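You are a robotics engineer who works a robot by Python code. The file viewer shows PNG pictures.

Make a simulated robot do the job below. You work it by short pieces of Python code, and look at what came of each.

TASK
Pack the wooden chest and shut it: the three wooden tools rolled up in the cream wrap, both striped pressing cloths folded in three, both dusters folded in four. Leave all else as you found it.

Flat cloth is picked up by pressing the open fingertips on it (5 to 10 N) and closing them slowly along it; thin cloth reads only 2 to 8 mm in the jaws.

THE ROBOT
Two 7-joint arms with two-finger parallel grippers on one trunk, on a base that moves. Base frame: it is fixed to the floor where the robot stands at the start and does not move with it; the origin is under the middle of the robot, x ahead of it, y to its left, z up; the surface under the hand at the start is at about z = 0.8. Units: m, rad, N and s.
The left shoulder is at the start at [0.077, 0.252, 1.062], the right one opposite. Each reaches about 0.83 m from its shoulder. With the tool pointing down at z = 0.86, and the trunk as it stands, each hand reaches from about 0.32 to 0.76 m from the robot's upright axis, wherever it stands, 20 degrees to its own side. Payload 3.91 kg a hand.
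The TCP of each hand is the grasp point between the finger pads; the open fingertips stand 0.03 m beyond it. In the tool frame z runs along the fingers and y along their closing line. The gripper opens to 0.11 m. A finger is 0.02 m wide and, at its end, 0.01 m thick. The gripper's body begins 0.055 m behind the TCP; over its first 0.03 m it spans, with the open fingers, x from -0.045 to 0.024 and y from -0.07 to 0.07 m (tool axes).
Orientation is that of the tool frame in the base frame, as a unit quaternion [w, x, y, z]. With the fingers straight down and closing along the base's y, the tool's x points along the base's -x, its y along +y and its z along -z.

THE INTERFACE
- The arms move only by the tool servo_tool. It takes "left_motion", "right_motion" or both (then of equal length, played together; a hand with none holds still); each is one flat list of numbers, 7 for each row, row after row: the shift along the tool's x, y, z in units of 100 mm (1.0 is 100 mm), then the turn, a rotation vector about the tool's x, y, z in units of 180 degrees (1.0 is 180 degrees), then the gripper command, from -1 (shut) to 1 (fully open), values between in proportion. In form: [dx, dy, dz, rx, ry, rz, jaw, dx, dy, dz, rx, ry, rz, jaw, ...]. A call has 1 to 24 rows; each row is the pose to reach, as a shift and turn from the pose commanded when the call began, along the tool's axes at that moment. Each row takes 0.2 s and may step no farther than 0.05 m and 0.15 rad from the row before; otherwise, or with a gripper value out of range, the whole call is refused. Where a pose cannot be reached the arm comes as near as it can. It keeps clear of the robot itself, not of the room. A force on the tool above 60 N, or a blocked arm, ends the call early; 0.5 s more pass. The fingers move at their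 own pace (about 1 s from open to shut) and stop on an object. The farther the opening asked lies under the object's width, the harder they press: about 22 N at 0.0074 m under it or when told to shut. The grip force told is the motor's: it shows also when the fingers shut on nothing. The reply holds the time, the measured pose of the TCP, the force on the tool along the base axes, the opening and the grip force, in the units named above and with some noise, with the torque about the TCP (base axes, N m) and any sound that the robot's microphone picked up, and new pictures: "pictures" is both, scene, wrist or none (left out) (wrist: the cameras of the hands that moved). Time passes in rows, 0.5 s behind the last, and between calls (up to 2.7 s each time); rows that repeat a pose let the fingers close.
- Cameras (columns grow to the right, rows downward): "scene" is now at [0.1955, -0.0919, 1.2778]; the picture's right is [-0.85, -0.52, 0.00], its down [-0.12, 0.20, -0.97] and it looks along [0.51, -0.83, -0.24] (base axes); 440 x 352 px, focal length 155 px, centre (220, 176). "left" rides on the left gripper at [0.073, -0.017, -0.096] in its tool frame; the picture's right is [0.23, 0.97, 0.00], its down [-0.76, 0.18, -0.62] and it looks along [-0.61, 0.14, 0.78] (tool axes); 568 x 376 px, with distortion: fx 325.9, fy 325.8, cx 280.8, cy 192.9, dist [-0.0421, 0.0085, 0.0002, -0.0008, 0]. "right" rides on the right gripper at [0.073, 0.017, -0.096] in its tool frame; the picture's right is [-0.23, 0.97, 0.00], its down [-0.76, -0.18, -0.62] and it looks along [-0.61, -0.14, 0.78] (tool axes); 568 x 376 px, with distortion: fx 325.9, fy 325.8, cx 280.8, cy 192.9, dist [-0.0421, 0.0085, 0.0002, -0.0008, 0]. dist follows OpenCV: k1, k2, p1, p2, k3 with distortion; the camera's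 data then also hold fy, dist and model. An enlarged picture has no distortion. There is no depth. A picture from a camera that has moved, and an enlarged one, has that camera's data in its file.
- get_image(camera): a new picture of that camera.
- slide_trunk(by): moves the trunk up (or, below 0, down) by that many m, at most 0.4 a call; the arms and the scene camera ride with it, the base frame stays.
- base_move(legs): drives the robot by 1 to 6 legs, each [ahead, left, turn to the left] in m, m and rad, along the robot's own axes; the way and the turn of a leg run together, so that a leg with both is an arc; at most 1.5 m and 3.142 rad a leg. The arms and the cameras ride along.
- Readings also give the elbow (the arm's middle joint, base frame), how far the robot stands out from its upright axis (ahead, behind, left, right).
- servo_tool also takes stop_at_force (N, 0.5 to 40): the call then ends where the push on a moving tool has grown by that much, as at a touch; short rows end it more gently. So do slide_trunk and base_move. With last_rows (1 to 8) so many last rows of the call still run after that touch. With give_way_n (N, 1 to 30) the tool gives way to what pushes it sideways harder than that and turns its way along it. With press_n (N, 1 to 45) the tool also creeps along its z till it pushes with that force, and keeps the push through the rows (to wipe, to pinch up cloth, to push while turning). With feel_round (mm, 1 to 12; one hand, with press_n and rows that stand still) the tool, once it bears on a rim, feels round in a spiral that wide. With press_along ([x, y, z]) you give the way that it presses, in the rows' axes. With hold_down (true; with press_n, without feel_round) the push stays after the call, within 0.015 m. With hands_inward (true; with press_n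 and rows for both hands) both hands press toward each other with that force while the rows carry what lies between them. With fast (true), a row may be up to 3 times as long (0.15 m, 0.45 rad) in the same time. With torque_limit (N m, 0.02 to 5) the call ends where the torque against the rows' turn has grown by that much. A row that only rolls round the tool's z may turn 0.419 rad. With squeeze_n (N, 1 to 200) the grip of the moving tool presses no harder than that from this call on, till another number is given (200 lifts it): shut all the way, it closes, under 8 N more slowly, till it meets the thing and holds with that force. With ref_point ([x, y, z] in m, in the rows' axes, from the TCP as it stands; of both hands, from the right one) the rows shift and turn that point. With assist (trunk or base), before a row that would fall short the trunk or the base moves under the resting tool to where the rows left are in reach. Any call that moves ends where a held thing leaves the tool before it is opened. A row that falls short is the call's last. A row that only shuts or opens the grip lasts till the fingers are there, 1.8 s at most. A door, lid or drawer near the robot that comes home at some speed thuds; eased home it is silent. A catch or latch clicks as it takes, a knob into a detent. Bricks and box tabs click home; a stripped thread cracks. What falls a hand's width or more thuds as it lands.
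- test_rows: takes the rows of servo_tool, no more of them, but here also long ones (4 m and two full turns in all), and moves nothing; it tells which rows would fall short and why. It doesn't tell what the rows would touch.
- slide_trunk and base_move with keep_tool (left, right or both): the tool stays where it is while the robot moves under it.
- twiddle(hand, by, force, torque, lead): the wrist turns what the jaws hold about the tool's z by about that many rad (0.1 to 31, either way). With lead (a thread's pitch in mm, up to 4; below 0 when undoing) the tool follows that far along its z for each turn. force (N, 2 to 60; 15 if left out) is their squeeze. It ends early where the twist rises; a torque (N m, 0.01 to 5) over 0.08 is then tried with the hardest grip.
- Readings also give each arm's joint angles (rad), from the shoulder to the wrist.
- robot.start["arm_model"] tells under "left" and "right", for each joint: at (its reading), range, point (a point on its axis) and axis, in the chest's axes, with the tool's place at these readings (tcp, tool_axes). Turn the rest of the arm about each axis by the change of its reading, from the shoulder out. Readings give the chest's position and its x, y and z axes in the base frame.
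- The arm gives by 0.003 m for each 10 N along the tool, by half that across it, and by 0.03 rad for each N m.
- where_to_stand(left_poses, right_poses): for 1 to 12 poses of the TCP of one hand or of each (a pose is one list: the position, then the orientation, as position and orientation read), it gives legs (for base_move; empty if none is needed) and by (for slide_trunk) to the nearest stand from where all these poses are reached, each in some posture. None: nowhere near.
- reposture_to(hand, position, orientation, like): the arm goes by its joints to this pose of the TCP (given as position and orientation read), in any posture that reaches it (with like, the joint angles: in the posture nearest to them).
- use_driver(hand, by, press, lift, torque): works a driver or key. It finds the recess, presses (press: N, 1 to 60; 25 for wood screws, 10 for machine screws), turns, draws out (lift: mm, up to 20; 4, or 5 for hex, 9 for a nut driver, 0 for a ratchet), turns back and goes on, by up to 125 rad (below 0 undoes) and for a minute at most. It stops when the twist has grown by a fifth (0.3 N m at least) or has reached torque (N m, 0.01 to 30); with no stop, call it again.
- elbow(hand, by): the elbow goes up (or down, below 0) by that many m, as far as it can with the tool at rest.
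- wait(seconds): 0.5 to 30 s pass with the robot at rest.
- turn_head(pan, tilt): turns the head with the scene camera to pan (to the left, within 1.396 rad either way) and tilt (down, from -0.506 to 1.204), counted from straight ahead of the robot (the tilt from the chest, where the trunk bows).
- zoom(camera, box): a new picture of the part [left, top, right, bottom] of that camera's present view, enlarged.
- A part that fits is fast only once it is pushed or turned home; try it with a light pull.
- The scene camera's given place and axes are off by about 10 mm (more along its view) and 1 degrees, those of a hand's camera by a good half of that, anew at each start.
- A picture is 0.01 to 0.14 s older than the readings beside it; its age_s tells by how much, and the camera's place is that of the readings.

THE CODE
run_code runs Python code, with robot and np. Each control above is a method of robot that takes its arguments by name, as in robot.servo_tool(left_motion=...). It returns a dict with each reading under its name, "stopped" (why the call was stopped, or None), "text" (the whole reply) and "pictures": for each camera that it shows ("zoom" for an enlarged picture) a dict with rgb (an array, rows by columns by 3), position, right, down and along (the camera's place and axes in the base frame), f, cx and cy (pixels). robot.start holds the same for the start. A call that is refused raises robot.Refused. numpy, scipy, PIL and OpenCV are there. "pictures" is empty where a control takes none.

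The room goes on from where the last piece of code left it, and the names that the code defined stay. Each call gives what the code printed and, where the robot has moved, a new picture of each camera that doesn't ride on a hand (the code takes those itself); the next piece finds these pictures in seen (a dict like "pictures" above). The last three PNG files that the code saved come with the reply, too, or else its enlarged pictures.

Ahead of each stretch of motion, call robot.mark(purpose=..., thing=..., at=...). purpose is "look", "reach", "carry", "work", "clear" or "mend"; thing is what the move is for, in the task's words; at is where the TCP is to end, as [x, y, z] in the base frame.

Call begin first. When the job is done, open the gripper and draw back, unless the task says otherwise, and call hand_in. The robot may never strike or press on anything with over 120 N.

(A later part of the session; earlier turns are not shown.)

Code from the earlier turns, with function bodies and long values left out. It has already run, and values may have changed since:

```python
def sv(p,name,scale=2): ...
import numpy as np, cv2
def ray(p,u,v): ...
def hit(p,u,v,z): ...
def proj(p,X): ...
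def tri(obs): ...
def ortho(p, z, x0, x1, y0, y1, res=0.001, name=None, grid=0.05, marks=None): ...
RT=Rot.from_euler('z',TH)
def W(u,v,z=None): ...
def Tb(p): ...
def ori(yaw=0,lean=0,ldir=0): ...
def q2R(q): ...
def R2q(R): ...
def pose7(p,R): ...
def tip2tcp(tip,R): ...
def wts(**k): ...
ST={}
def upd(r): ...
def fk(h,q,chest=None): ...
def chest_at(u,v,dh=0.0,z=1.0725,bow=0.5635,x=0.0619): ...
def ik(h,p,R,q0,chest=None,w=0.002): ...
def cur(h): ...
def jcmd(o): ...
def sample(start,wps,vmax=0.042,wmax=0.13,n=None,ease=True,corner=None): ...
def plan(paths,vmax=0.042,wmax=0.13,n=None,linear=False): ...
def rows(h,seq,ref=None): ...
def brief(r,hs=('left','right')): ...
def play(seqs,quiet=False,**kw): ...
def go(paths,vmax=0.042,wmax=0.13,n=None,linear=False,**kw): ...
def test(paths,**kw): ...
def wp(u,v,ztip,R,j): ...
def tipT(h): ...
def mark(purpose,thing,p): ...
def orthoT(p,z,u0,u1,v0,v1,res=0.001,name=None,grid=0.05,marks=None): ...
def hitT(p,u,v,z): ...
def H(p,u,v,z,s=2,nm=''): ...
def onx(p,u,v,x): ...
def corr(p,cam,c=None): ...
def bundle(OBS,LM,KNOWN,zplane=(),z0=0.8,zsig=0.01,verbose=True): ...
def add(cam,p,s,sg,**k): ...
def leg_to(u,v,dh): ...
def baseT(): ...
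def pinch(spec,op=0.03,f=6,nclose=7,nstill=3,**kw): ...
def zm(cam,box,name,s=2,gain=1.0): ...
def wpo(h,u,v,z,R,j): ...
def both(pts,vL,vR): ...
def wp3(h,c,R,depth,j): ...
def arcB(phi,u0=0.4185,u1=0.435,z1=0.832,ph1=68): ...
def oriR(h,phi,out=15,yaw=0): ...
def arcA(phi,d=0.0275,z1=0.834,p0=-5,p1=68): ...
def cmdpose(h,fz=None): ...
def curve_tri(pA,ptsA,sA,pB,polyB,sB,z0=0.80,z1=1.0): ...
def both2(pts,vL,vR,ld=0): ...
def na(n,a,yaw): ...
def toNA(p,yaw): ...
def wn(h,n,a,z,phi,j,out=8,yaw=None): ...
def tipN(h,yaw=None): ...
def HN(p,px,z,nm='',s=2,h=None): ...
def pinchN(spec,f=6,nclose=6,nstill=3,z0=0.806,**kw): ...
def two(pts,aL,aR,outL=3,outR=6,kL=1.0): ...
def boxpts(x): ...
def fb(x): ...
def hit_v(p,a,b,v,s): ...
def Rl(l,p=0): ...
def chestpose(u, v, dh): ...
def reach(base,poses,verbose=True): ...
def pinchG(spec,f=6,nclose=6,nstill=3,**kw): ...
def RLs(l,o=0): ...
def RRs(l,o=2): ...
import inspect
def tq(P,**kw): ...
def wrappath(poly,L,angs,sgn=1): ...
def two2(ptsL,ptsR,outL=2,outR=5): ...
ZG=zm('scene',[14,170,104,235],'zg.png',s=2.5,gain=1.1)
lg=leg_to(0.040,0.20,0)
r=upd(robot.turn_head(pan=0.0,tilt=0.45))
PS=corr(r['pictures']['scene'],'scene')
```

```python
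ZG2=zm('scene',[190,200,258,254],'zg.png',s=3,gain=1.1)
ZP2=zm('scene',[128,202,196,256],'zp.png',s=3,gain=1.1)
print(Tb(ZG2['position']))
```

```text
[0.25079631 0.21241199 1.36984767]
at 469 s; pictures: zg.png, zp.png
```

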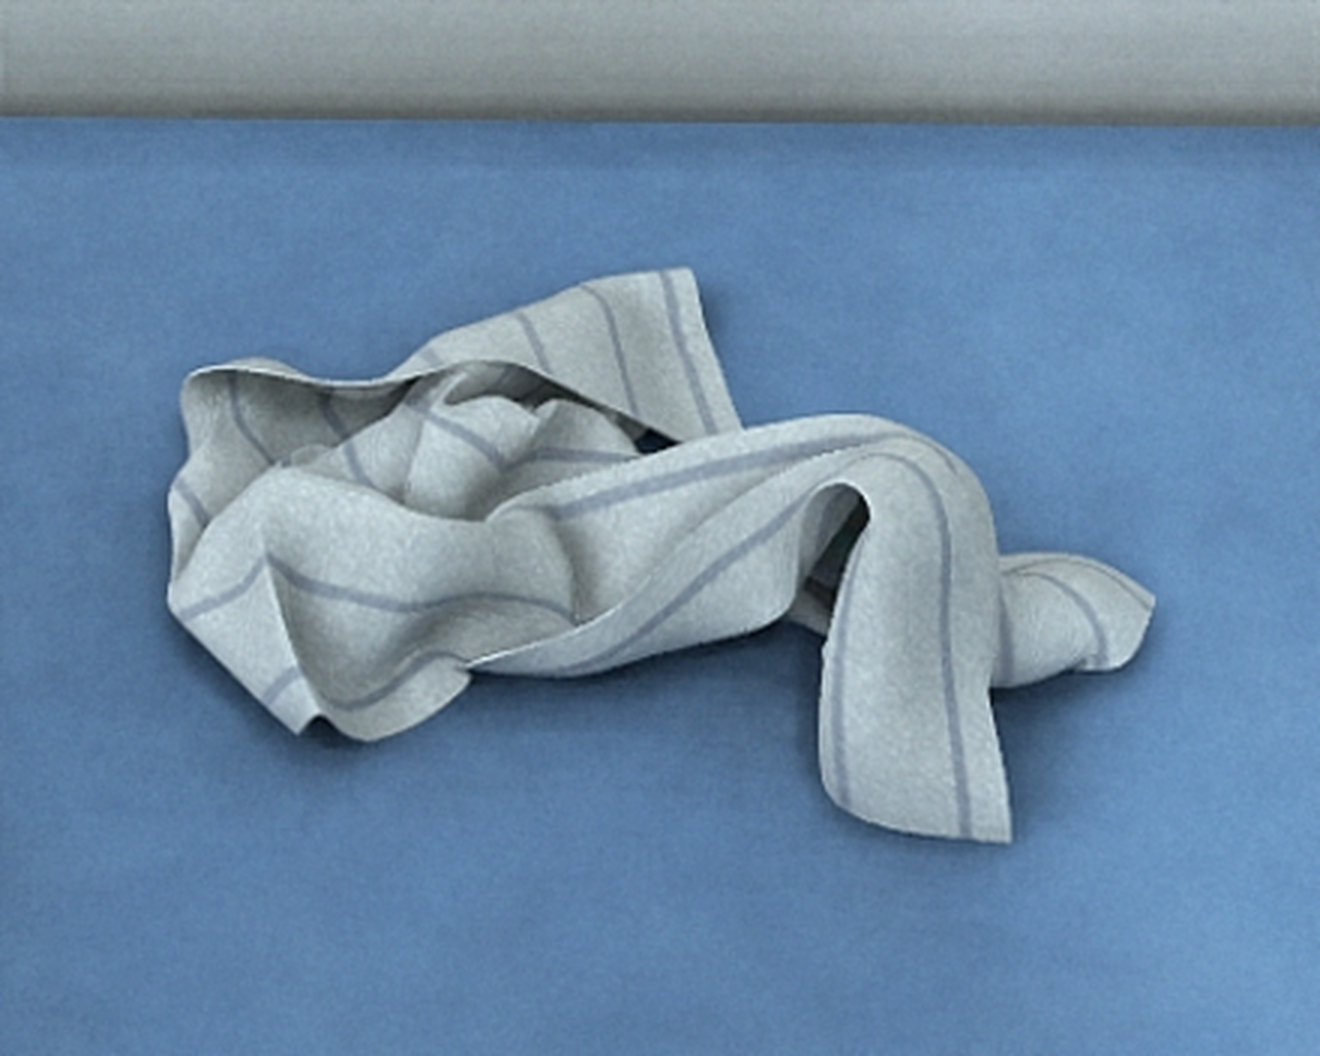

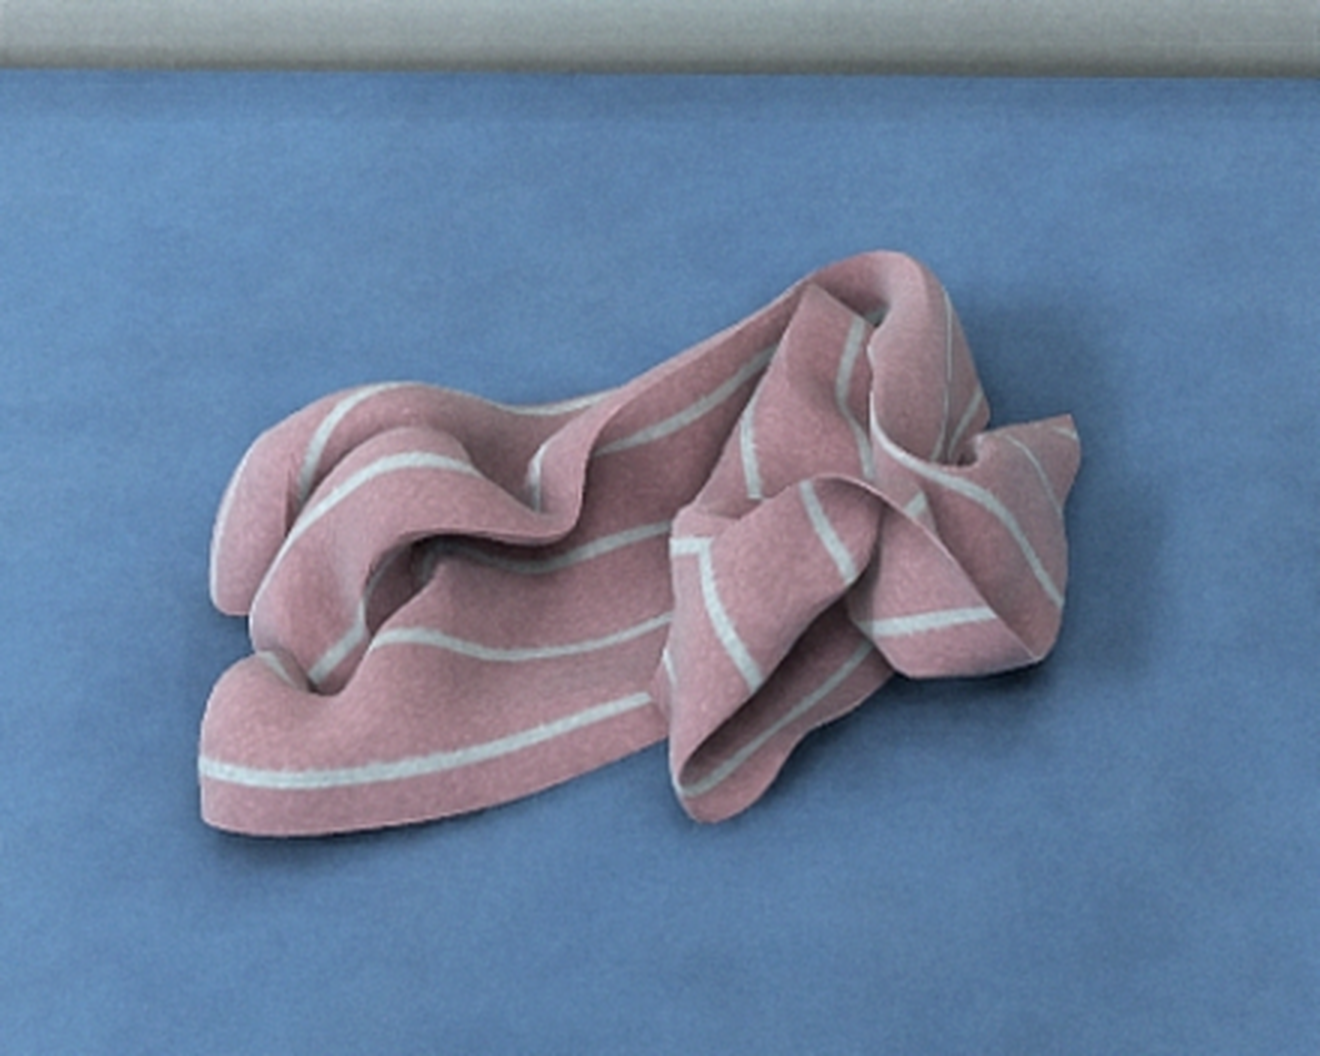

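```python
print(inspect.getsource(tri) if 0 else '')
def tri2(obs):
    A=np.zeros((3,3)); b=np.zeros(3); L=[]
    for p,x,y,s in obs:
        o,d=ray(p,x/s,y/s); d=d/np.linalg.norm(d); M=np.eye(3)-np.outer(d,d); A+=M; b+=M@o; L.append((o,M))
    X=np.linalg.solve(A,b); return Tb(X).round(4), [round(float(np.linalg.norm(M@(X-o))),4) for o,M in L]
for nm,a,b in [('A',(790,590),(1011,841)),('A stripe',(745,595),(966,838)),('E',(143,648),(301,736)),('B',(718,218),(692,268)),('C',(1010,382),(1155,597)),('kink',(342,570),(468,667)),('peak',(545,390),(848,484))]:
    print(nm,tri2([(ZG,*a,2.5),(ZG2,*b,3)]))
for nm,px,z in [('A',(1011,841),0.802),('A2',(830,795),0.803),('A3',(990,690),0.805),('A stripe1',(966,838),0.802),('A stripe2',(845,805),0.803),('E',(301,736),0.802),('E2',(370,741),0.802),('E3',(470,680),0.803),('E side',(170,608),0.803),('Estripe',(265,700),0.803),('Estripe2',(183,618),0.803)]: H(ZG2,px[0],px[1],z,3,nm)
```

```text
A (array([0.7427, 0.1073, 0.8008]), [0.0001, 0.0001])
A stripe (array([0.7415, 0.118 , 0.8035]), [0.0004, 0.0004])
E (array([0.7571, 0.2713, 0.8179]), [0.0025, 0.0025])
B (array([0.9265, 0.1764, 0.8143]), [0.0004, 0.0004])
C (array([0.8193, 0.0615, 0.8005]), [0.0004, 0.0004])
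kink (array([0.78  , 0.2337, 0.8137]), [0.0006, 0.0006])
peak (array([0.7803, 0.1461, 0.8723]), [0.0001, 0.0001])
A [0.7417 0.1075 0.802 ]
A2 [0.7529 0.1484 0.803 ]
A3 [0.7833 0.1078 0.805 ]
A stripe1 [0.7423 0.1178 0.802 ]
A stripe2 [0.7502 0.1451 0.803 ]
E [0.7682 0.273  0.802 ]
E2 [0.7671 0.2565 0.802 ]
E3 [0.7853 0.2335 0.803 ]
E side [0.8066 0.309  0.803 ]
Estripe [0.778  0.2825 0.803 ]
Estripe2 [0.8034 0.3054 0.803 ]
at 469 s; pictures: none, as the robot has not moved
```

```python
RP=ori(0,25,180)
print(RT.inv().apply(RP.apply(np.eye(3))).round(2))
PL_=[wp(0.52,0.50,0.885,oriR('left',8,4,25),0.024),wp(0.63,0.38,0.89,oriR('left',18,2,60),0.024),wp(0.72,0.285,0.865,RP,0.024),wp(0.765,0.268,0.84,RP,0.024)]
PR_=[wp(0.55,0.0,0.96,oriR('right',8,7,-25),0.035),wp(0.64,0.06,0.92,oriR('right',18,3,-60),0.028),wp(0.715,0.112,0.87,RP,0.022),wp(0.748,0.122,0.84,RP,0.022)]
for w in (PL_[1],PR_[1]): print(RT.inv().apply(w[1].apply(np.eye(3))).round(2))
```

```text
[[-0.91 -0.   -0.42]
 [ 0.    1.   -0.  ]
 [ 0.42 -0.   -0.91]]
[[-0.86  0.51 -0.03]
 [ 0.48  0.82  0.31]
 [ 0.18  0.25 -0.95]]
[[-0.86 -0.51 -0.05]
 [-0.48  0.82 -0.31]
 [ 0.2  -0.24 -0.95]]
at 469 s; pictures: none, as the robot has not moved
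```

```python
PL_=[wp(0.52,0.50,0.885,ori(-66,9,170),0.024),wp(0.63,0.38,0.89,ori(-32,18,180),0.024),wp(0.72,0.29,0.865,ori(-5,24,180),0.024),wp(0.765,0.268,0.84,RP,0.024)]
PR_=[wp(0.55,0.0,0.96,ori(62,10,200),0.035),wp(0.64,0.06,0.92,ori(30,18,185),0.028),wp(0.715,0.108,0.87,ori(5,24,180),0.022),wp(0.745,0.122,0.84,RP,0.022)]
mark('reach','grey striped pressing cloth',PL_[-1][0])
t=test({'left':PL_+[wp(0.785,0.268,0.806,RP,0.024)],'right':PR_+[wp(0.765,0.122,0.81,RP,0.022)]})
if 'every row' in t['text']:
    r=go({'left':PL_,'right':PR_},quiet=True); brief(r)
    ZL=zm('left',[0,0,568,376],'zl.png',2)
    ZR=zm('right',[0,0,568,376],'zr.png',2,1.1)
else: print(t['text'])
```

```text
N 16 left hand would fall short: row 16 (row 16: the arm is stretched; short by 0.008 m and 0.0 rad; the last pose is in reach with the trunk moved by -0.05 m; with assist the robot looks for a place from which the rows are in reach)
left hand would fall short: row 16 (row 16: the arm is stretched; short by 0.008 m and 0.0 rad; the last pose is in reach with the trunk moved by -0.05 m; with assist the robot looks for a place from which the rows are in reach)
at 469 s; pictures: scene
```

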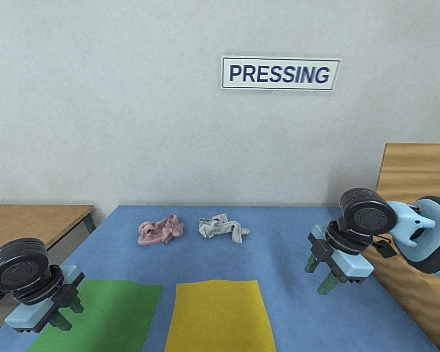

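```python
RPL=ori(-12,29,168); RPR=ori(10,29,190)
print(RPL.inv().apply([0,0,-1]).round(3),RPR.inv().apply([0,0,-1]).round(3))
PL_=[wp(0.52,0.50,0.885,ori(-68,9,170),0.024),wp(0.63,0.38,0.89,ori(-38,19,170),0.024),wp(0.72,0.29,0.865,ori(-16,27,168),0.024),wp(0.763,0.270,0.84,RPL,0.024)]
PR_=[wp(0.55,0.0,0.96,ori(64,10,200),0.035),wp(0.64,0.06,0.92,ori(36,19,192),0.028),wp(0.715,0.108,0.87,ori(14,27,190),0.022),wp(0.742,0.120,0.84,RPR,0.022)]
t=test({'left':PL_+[wp(0.788,0.268,0.802,RPL,0.024)],'right':PR_+[wp(0.77,0.122,0.805,RPR,0.022)]})
if 'every row' in t['text']:
    r=go({'left':PL_,'right':PR_},quiet=True); brief(r)
    ZL=zm('left',[0,0,568,376],'zl.png',2)
    ZR=zm('right',[0,0,568,376],'zr.png',2,1.1)
else: print(t['text'])
```

```text
[0.485 0.    0.875] [ 0.485 -0.     0.875]
N 15 every row is in reach
t=471.6 
 left T[0.7486 0.272  0.8666] z^[ 0.47 -0.1  -0.88] open 0.0236 grip 0.1 F[ 2.  -2.1 -2.7] q[ 1.65  0.15 -1.42  0.87  1.   -1.02  0.59] elbowT[0.41 0.47 1.08]
 right T[0.727  0.1174 0.8662] z^[ 0.48  0.08 -0.87] open 0.0222 grip 0.0 F[-0.1  0.3  0.9] q[ 1.63  0.22 -1.42  1.04  0.92 -1.08  0.74] elbowT[ 0.41 -0.1   1.07]
  > left joints allow a turn about the tool's z of: [3.665, -2.967]
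  > right joints allow a turn about the tool's z of: [2.967, -3.84]
at 472 s; pictures: scene, zl.png, zr.png
```

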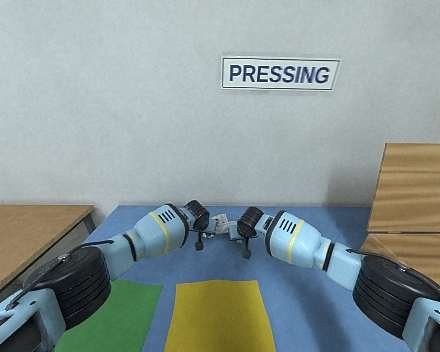

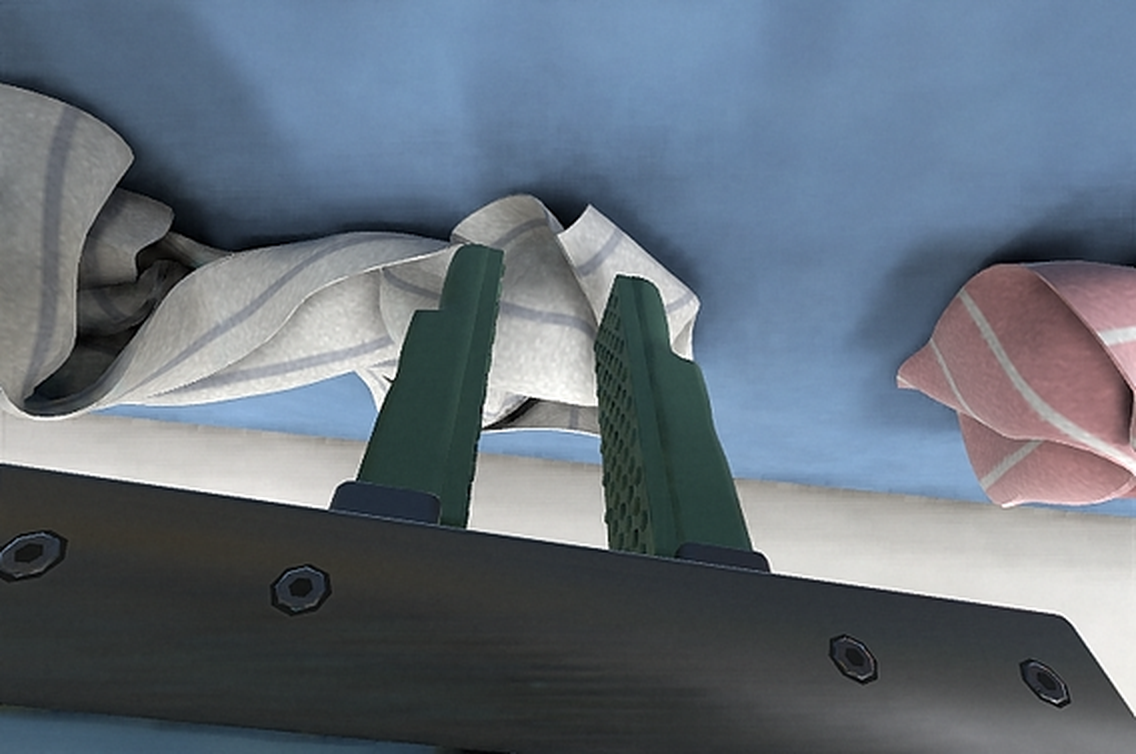

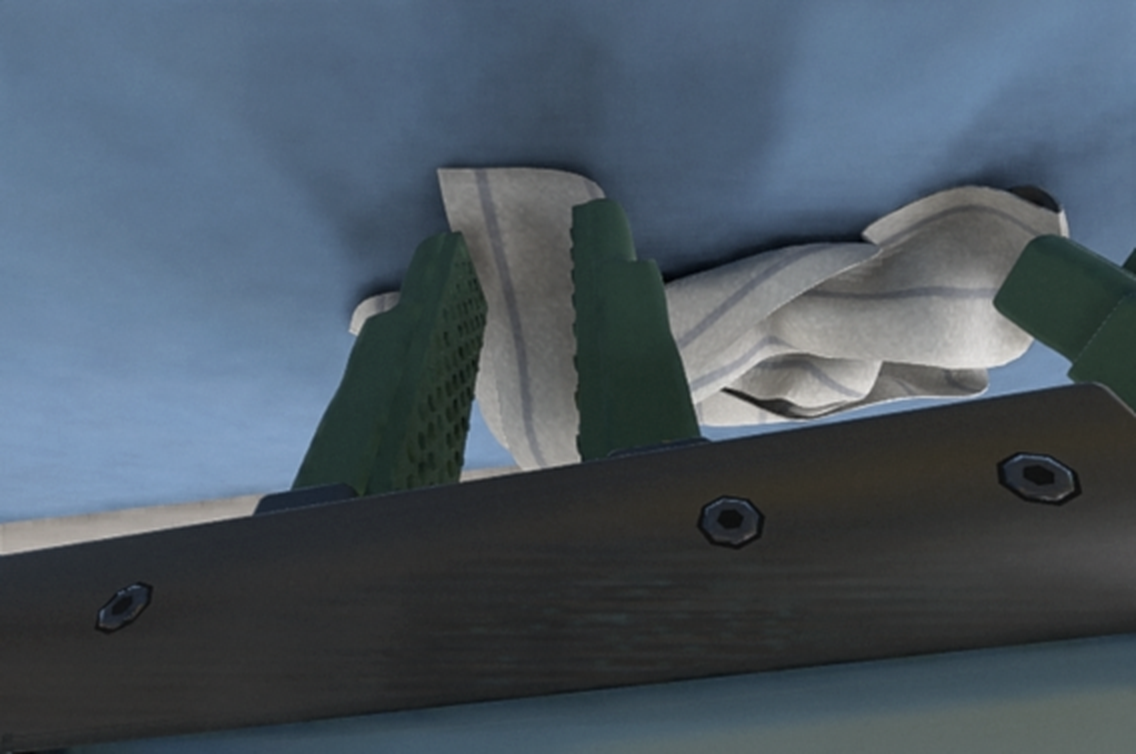

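```python
print('E',tri2([(ZL,590,205,2),(ZG2,301,736,3)]),'ridge',tri2([(ZL,558,236,2),(ZG2,320,715,3)]))
print('A',tri2([(ZR,438,168,2),(ZG2,1011,841,3)]), tri2([(ZR,481,169,2),(ZG2,966,838,3)]))
for z in (0.802,0.806):
    H(ZL,590,205,z,2,'E'); H(ZL,525,195,z,2,'E2'); H(ZL,700,302,z,2,'Eside'); H(ZR,438,168,z,2,'A'); H(ZR,585,178,z,2,'A2'); H(ZR,450,232,z,2,'A3')
print(tipT('left'),tipT('right'))
```

```text
E (array([0.7593, 0.2735, 0.814 ]), [0.0023, 0.0023]) ridge (array([0.7504, 0.2679, 0.8304]), [0.0022, 0.0022])
A (array([0.7066, 0.1113, 0.8434]), [0.0038, 0.0038]) (array([0.7259, 0.117 , 0.8245]), [0.0049, 0.0049])
E [0.776  0.2745 0.802 ]
E2 [0.7741 0.2569 0.802 ]
Eside [0.8197 0.3124 0.802 ]
A [0.7523 0.0999 0.802 ]
A2 [0.7617 0.1374 0.802 ]
A3 [0.7784 0.098  0.802 ]
E [0.7712 0.2747 0.806 ]
E2 [0.7693 0.2577 0.806 ]
Eside [0.8133 0.3113 0.806 ]
A [0.7479 0.1006 0.806 ]
A2 [0.7571 0.1368 0.806 ]
A3 [0.7731 0.0988 0.806 ]
[0.76275516 0.26891284 0.84032261] [0.74139316 0.11986092 0.83997993]
at 472 s; pictures: none, as the robot has not moved
```

```python
r=go({'left':[wp(0.776,0.2685,0.826,RPL,0.022),wp(0.784,0.2675,0.814,RPL,0.022)],'right':[wp(0.753,0.116,0.828,RPR,0.02),wp(0.761,0.115,0.817,RPR,0.02)]},vmax=0.015,quiet=True); brief(r)
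ZL=zm('left',[170,40,400,230],'zl.png',2)
ZR=zm('right',[150,20,380,210],'zr.png',2,1.2)
```

```text
t=473.3 
 left T[0.77   0.2713 0.84  ] z^[ 0.48 -0.1  -0.87] open 0.0224 grip 0.1 F[ 1.7 -1.5 -2.8] q[ 1.63  0.01 -1.39  0.56  1.03 -0.91  0.42] elbowT[0.41 0.42 1.07]
 right T[0.7475 0.1111 0.8425] z^[ 0.48  0.09 -0.87] open 0.0203 grip 0.1 F[-0.3 -0.3  1.1] q[ 1.61  0.15 -1.4   0.84  0.94 -0.99  0.62] elbowT[ 0.41 -0.08  1.06]
  > left joints allow a turn about the tool's z of: [3.491, -2.618]
  > right joints allow a turn about the tool's z of: [2.967, -3.665]
at 473 s; pictures: scene, zl.png, zr.png
```

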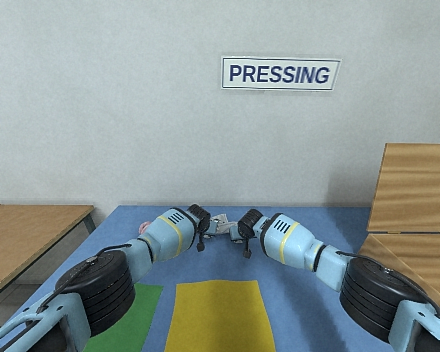

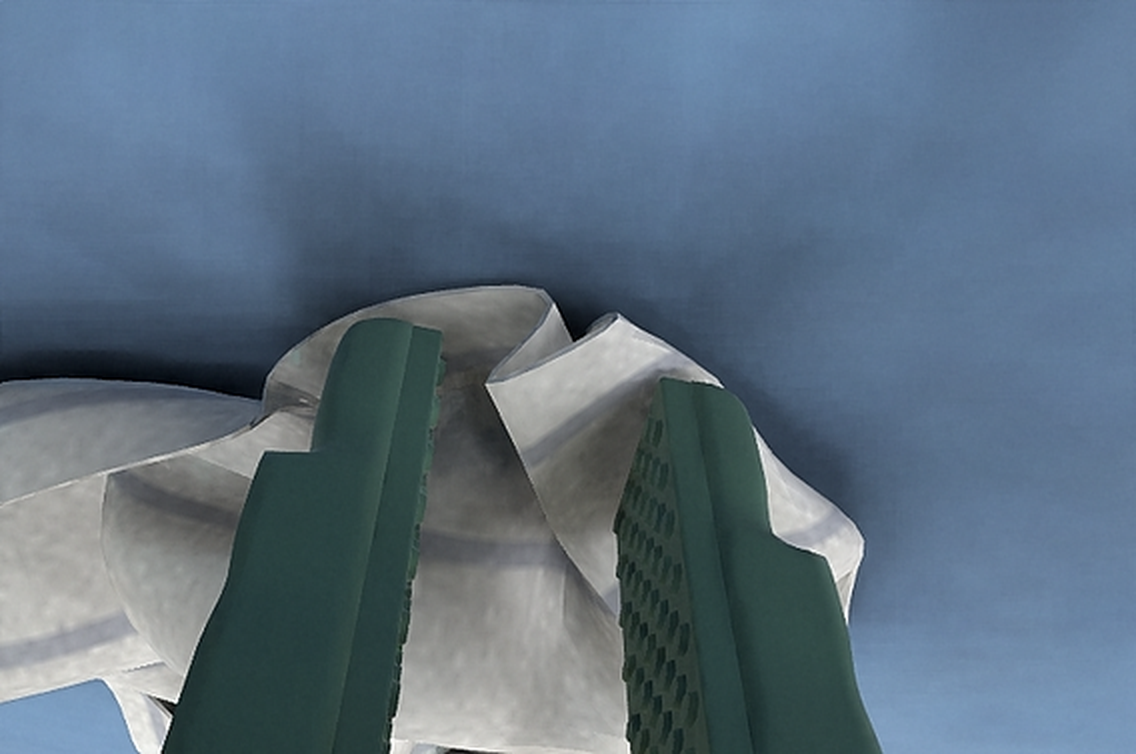

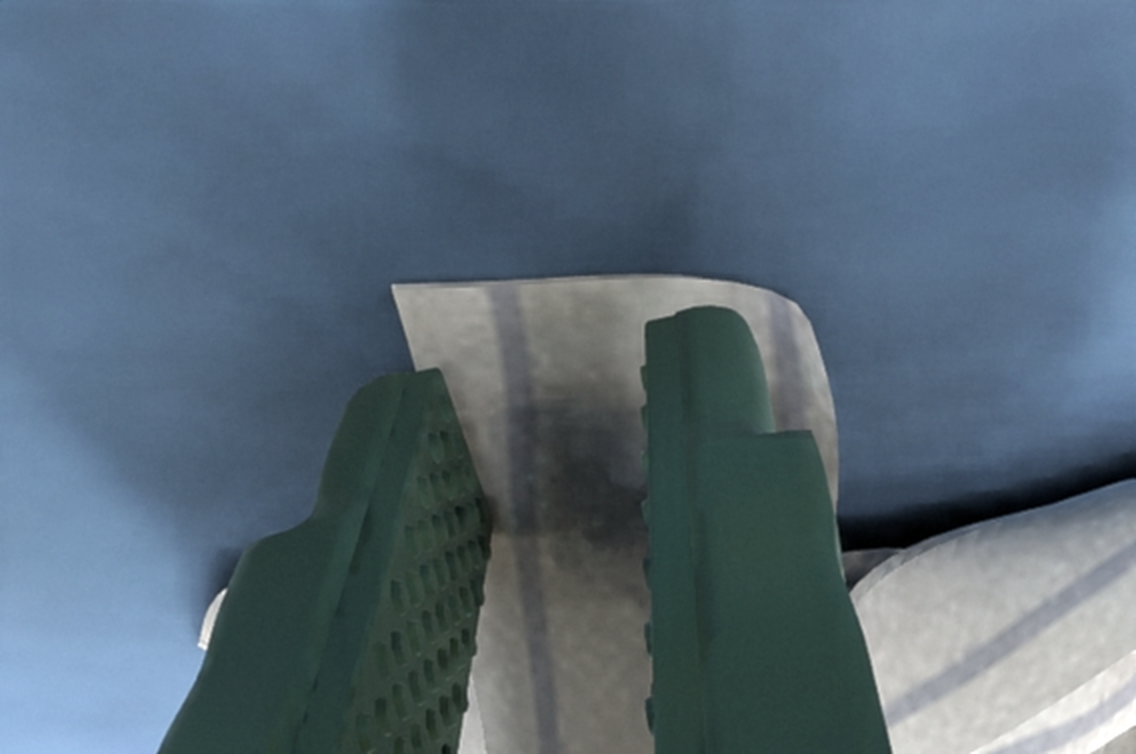

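```python
for z in (0.803,0.806):
    H(ZR,392,284,z,2,'A'); H(ZR,650,275,z,2,'A edge'); H(ZR,412,365,z,2,'A side')
for z in (0.802,):
    H(ZL,615,315,z,2,'E'); H(ZL,520,286,z,2,'E2')
for h in ('left','right'):
    R=RPL if h=='left' else RPR
    t=tipT(h); print(h,t, t+RT.inv().apply(R.apply([0.01,0,0])))
```

```text
A [0.7519 0.0979 0.803 ]
A edge [0.7546 0.1243 0.803 ]
A side [0.7652 0.0976 0.803 ]
A [0.7485 0.0984 0.806 ]
A edge [0.751 0.124 0.806]
A side [0.7613 0.0981 0.806 ]
E [0.7782 0.2761 0.802 ]
E2 [0.7744 0.2656 0.802 ]
left [0.78436175 0.26823631 0.81382943] [0.77580668 0.27005475 0.80898133]
right [0.76181874 0.11373261 0.81627996] [0.75320541 0.11221385 0.81143187]
at 473 s; pictures: none, as the robot has not moved
```

```python
r=go({'left':[wp(0.788,0.2675,0.8115,RPL,0.022)],'right':[wp(0.765,0.1125,0.815,RPR,0.02)]},n=1,quiet=True)
r=pinchG({'left':(0.788,0.2675,RPL,0.022,(0,0)),'right':(0.765,0.1125,RPR,0.02,(-0.0005,0.003))},f=6,press_along=[0.485,0,0.875])
print(tipT('left'),tipT('right'))
ZL=zm('left',[170,40,400,230],'zl.png',2)
ZR=zm('right',[150,20,380,210],'zr.png',2,1.2)
```

```text
t=476.6 
 left T[0.7745 0.2688 0.8355] z^[ 0.48 -0.11 -0.87] open 0.0046 grip 0.0 F[ 1.2 -2.1 -0.5] q[ 1.63 -0.04 -1.36  0.44  1.06 -0.87  0.35] elbowT[0.41 0.4  1.07]
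 right T[0.7504 0.113  0.8376] z^[ 0.48  0.09 -0.87] open 0.0038 grip 0.0 F[-0.8  0.6  2.3] q[ 1.6   0.13 -1.4   0.8   0.94 -0.97  0.61] elbowT[ 0.41 -0.07  1.06]
 STOPPED: stopped in row 8 (left hand): the held thing left the tool; the commanded pose is now the measured one
  > left joints allow a turn about the tool's z of: [3.316, -2.618]
  > right joints allow a turn about the tool's z of: [2.967, -3.665]
  > stopped in row 8 (left hand): the held thing left the tool; the commanded pose is now the measured one
 rows 10 err 0.0041
[0.7888716  0.26560016 0.80935477] [0.76483989 0.11564639 0.81144405]
at 477 s; pictures: scene, zl.png, zr.png
```

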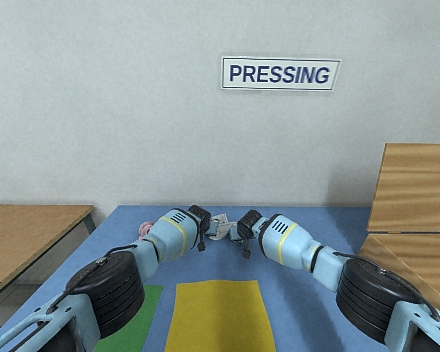

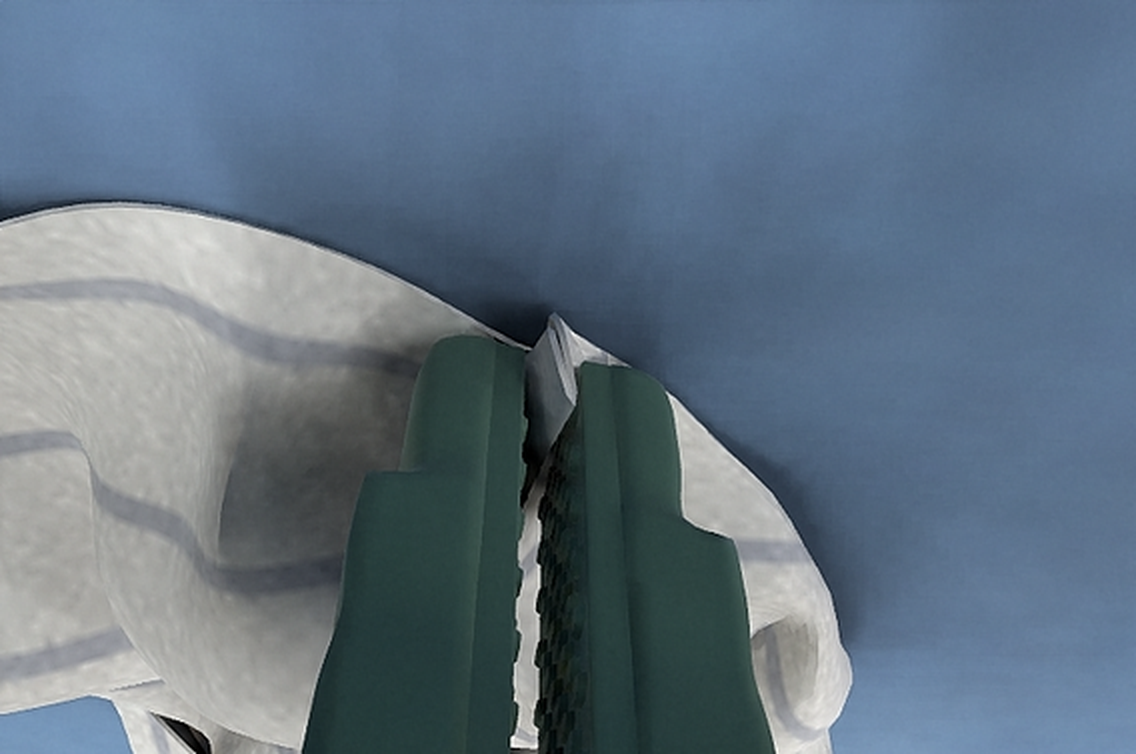

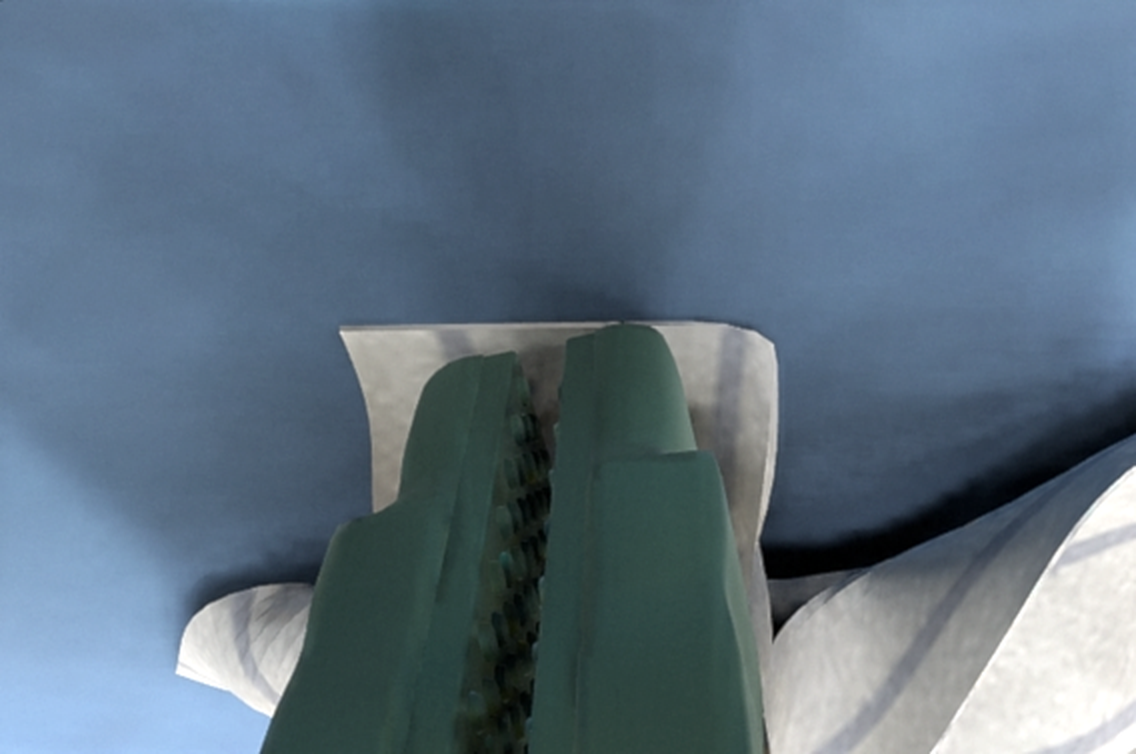

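```python
tl=tipT('left')
r=play({'left':[wp(*tl,RPL,0.0)]*3,'right':[wp(0.765,0.1145,0.8145,RPR,0.012),wp(0.765,0.1135,0.8145,RPR,0.021),wp(0.765,0.1135,0.8115,RPR,0.021)]},quiet=True); brief(r)
r=pinchG({'right':(0.765,0.1135,RPR,0.021,(-0.0005,0.003))},f=6.5,nstill=5,press_along=[0.485,0,0.875])
print(tipT('left'),tipT('right'))
ZL=zm('left',[170,40,400,230],'zl.png',2)
ZR=zm('right',[150,20,380,210],'zr.png',2,1.2)
```

```text
t=477.8 
 left T[0.7742 0.2683 0.8355] z^[ 0.48 -0.1  -0.87] open 0.0021 grip 21.6 F[ 1.4 -1.9 -0.7] q[ 1.63 -0.05 -1.36  0.44  1.05 -0.88  0.35] elbowT[0.41 0.4  1.07]
 right T[0.7502 0.111  0.8377] z^[ 0.47  0.08 -0.88] open 0.0209 grip 0.0 F[-0.5 -0.1  0.6] q[ 1.6   0.12 -1.4   0.79  0.95 -0.98  0.6 ] elbowT[ 0.41 -0.07  1.06]
  > left joints allow a turn about the tool's z of: [3.316, -2.618]
  > right joints allow a turn about the tool's z of: [2.618, -3.665]
t=481.4 
 right T[0.7512 0.1139 0.837 ] z^[ 0.48  0.09 -0.87] open 0.0000 grip 17.4 F[-1.4 -0.3  6.8] q[ 1.6   0.12 -1.39  0.79  0.94 -0.96  0.6 ] elbowT[ 0.41 -0.07  1.06]
  > right joints allow a turn about the tool's z of: [2.618, -3.665]
 rows 12 err 0.0012
[0.78816165 0.26533831 0.80932552] [0.76573811 0.11657995 0.8108727 ]
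at 481 s; pictures: scene, zl.png, zr.png
```

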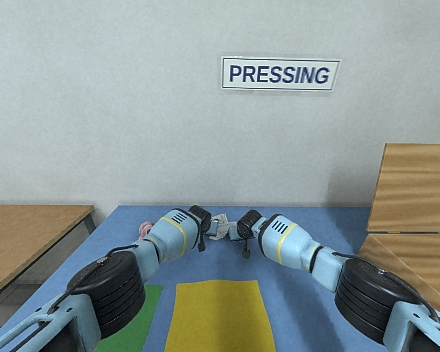

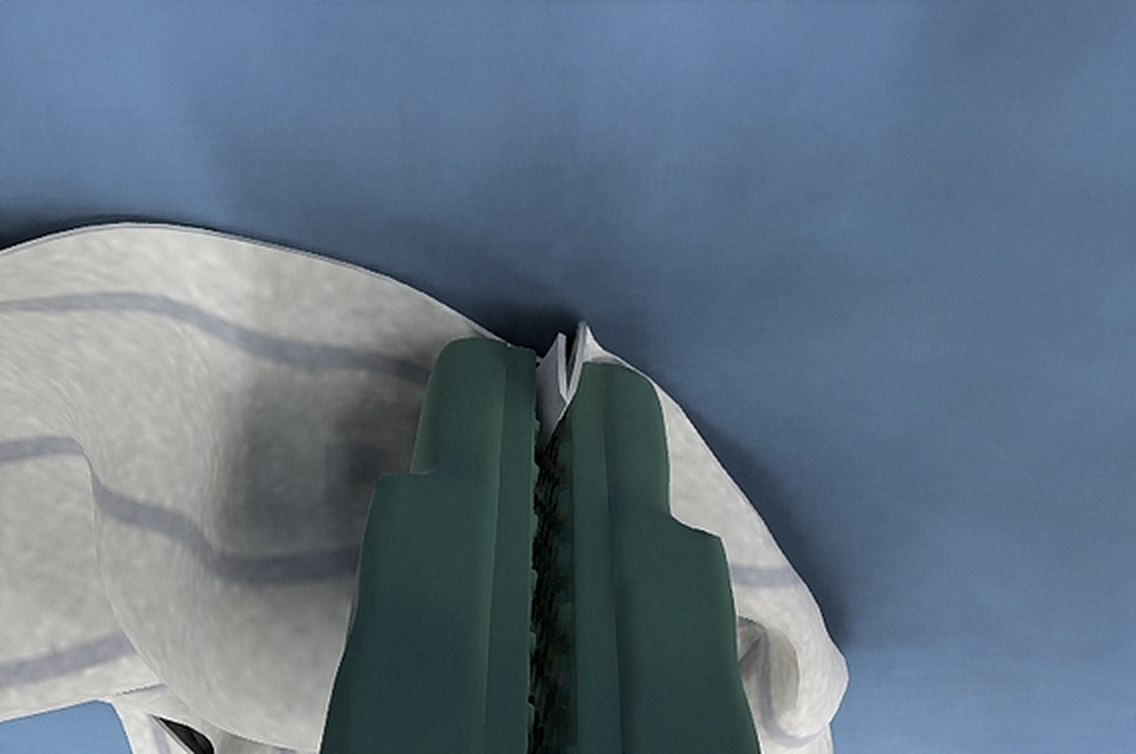

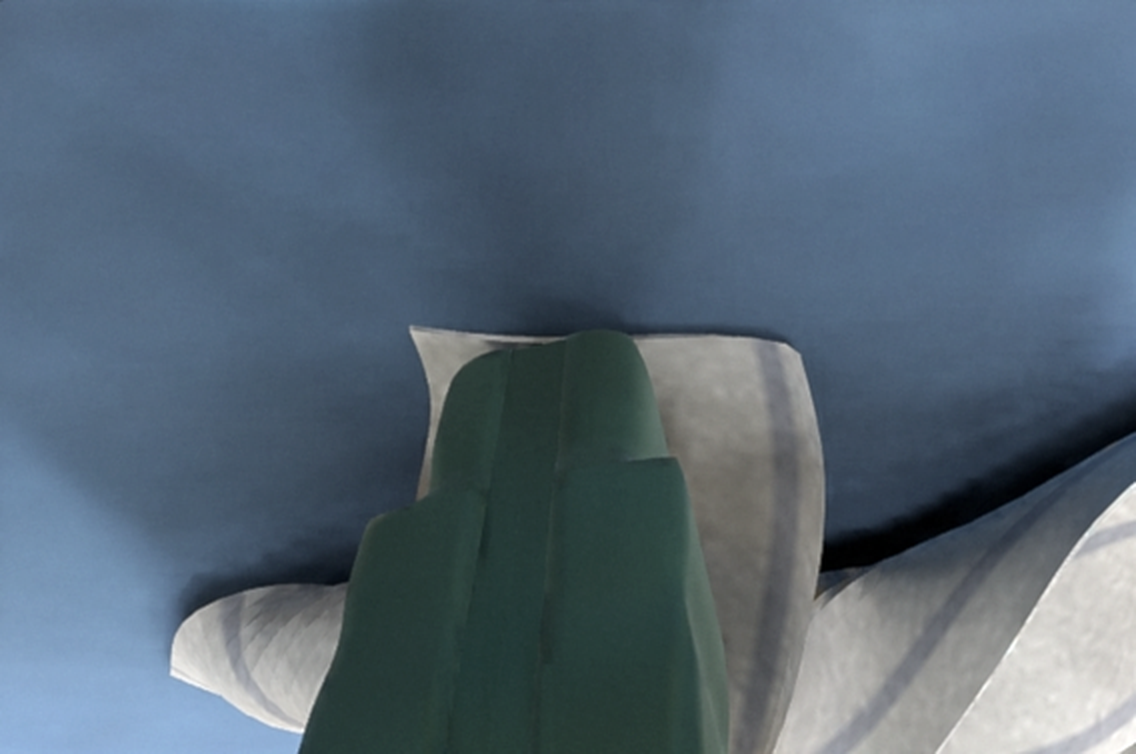

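```python
mark('mend','grey striped pressing cloth',W(0.715,0.114,0.84))
r=play({'right':[wp(0.767,0.117,0.8145,RPR,0.0),wp(0.773,0.118,0.8145,RPR,0.0),wp(0.773,0.118,0.812,RPR,0.0)]},quiet=True)
RPR2=ori(10,6,190)
seq=[wp(0.773,0.118,0.812,RPR,0.0)]*2
for k in np.linspace(0,1,9)[1:]:
    le=29-23*k
    seq.append(wp(0.773-0.058*k,0.118-0.006*k,0.812-0.0038*k,ori(10,le,190),0.0))
t=test({'right':seq[-3:]})
r=play({'right':seq},press_n=4,press_along=[0.485,0,0.875]); print(tipT('right'))
ZR=zm('right',[120,20,420,250],'zr.png',2,1.2)
```

```text
N 4 every row is in reach
t=484.7 
 right T[0.7122 0.1114 0.8377] z^[ 0.1   0.02 -0.99] open 0.0000 grip 17.6 F[-0.2 -0.   0.6] q[ 1.67 -0.1  -1.29  0.34  1.16 -1.3   0.27] elbowT[0.41 0.01 1.09]
  > right joints allow a turn about the tool's z of: [2.793, -3.316]
 rows 10 err 0.0004
[0.71527713 0.11198829 0.8078684 ]
at 485 s; pictures: scene, zr.png
```

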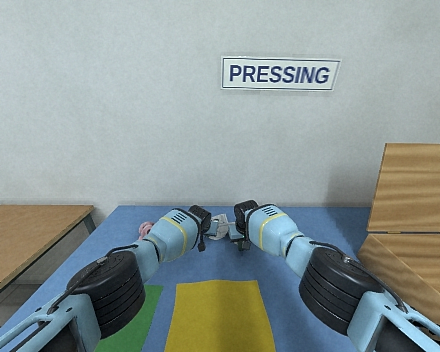

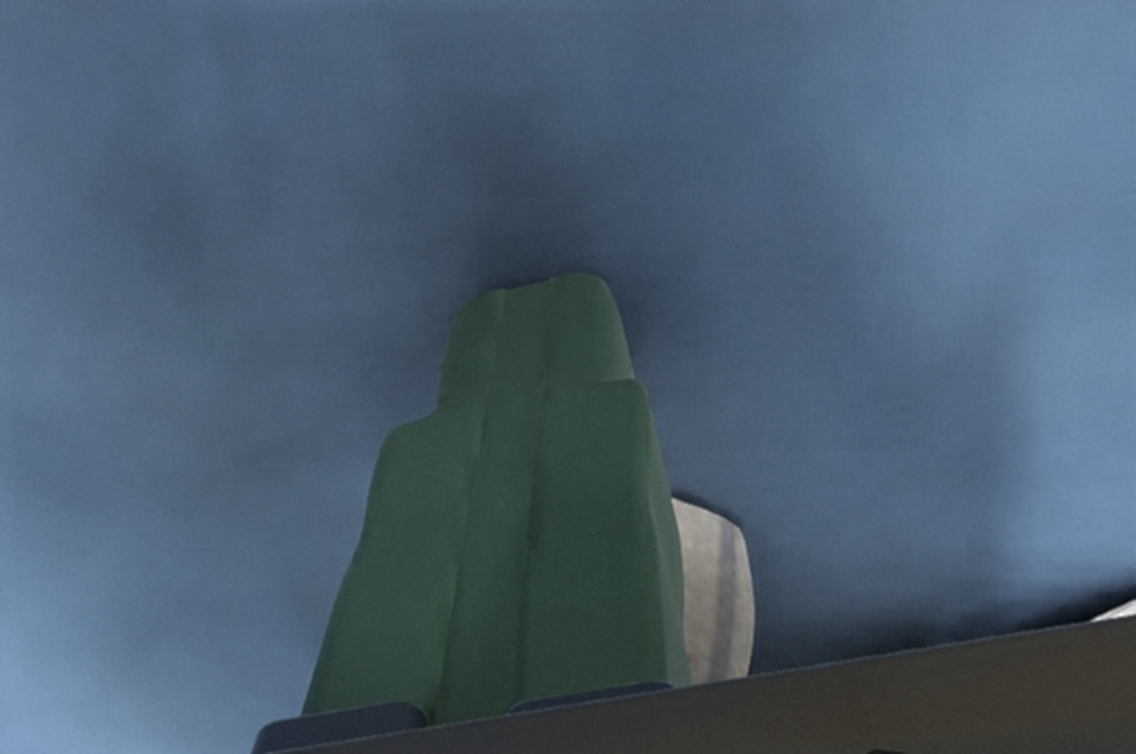

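```python
H(ZR,675,498,0.806,2,'edge'); H(ZR,738,522,0.806,2,'edge2')
ZL=zm('left',[0,0,284,230],'zl.png',2)
ZS=zm('scene',[195,200,263,254],'zs.png',s=2.5,gain=1.1)
```

```text
edge [0.7418 0.1279 0.806 ]
edge2 [0.7473 0.1374 0.806 ]
at 485 s; pictures: zl.png, zs.png
```

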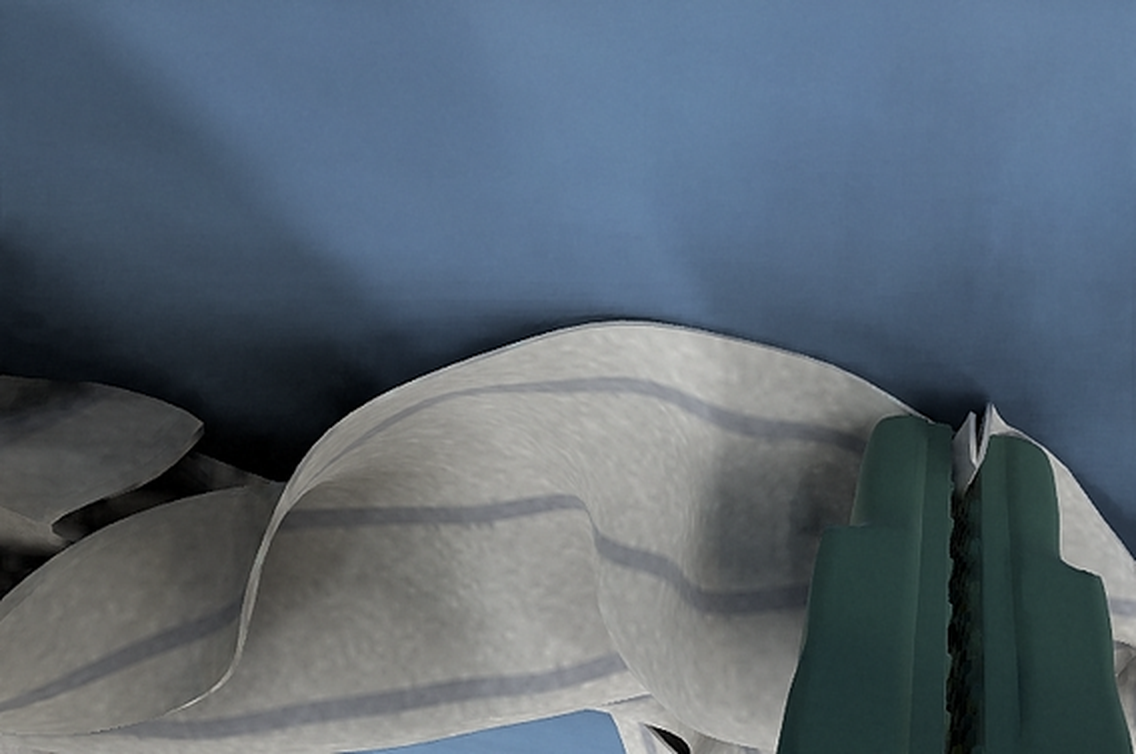

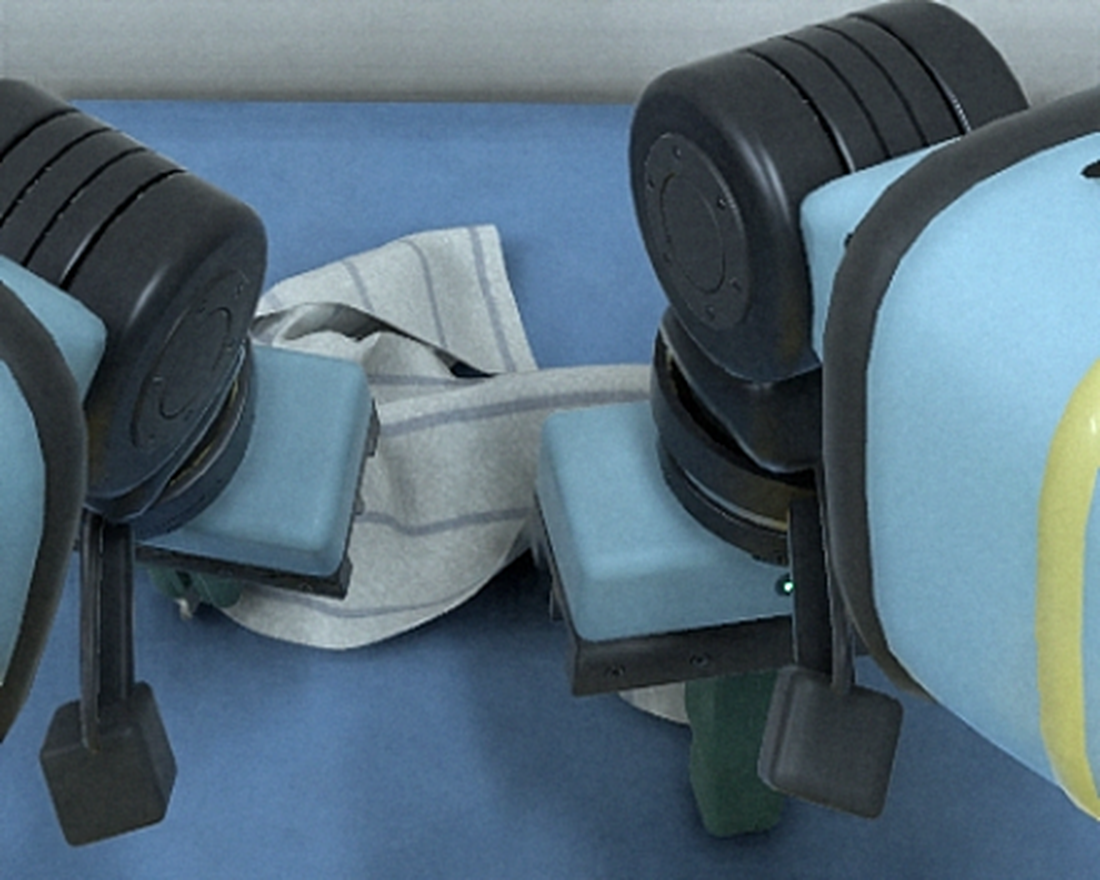

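```python
RPR3=ori(10,23,190)
r=go({'right':[wp(0.722,0.114,0.818,ori(10,10,190),0.012),wp(0.745,0.117,0.822,ori(10,20,190),0.021),wp(0.758,0.1185,0.8145,RPR3,0.021)]},vmax=0.015,quiet=True); brief(r,('right',))
ZR=zm('right',[150,20,380,210],'zr.png',2,1.2)
```

```text
t=486.7 
 right T[0.7464 0.1168 0.841 ] z^[ 0.38  0.07 -0.92] open 0.0205 grip 0.1 F[-0.3  0.6  1. ] q[ 1.62  0.04 -1.32  0.65  1.   -1.08  0.48] elbowT[ 0.41 -0.04  1.07]
  > right joints allow a turn about the tool's z of: [2.618, -3.491]
at 487 s; pictures: scene, zr.png
```

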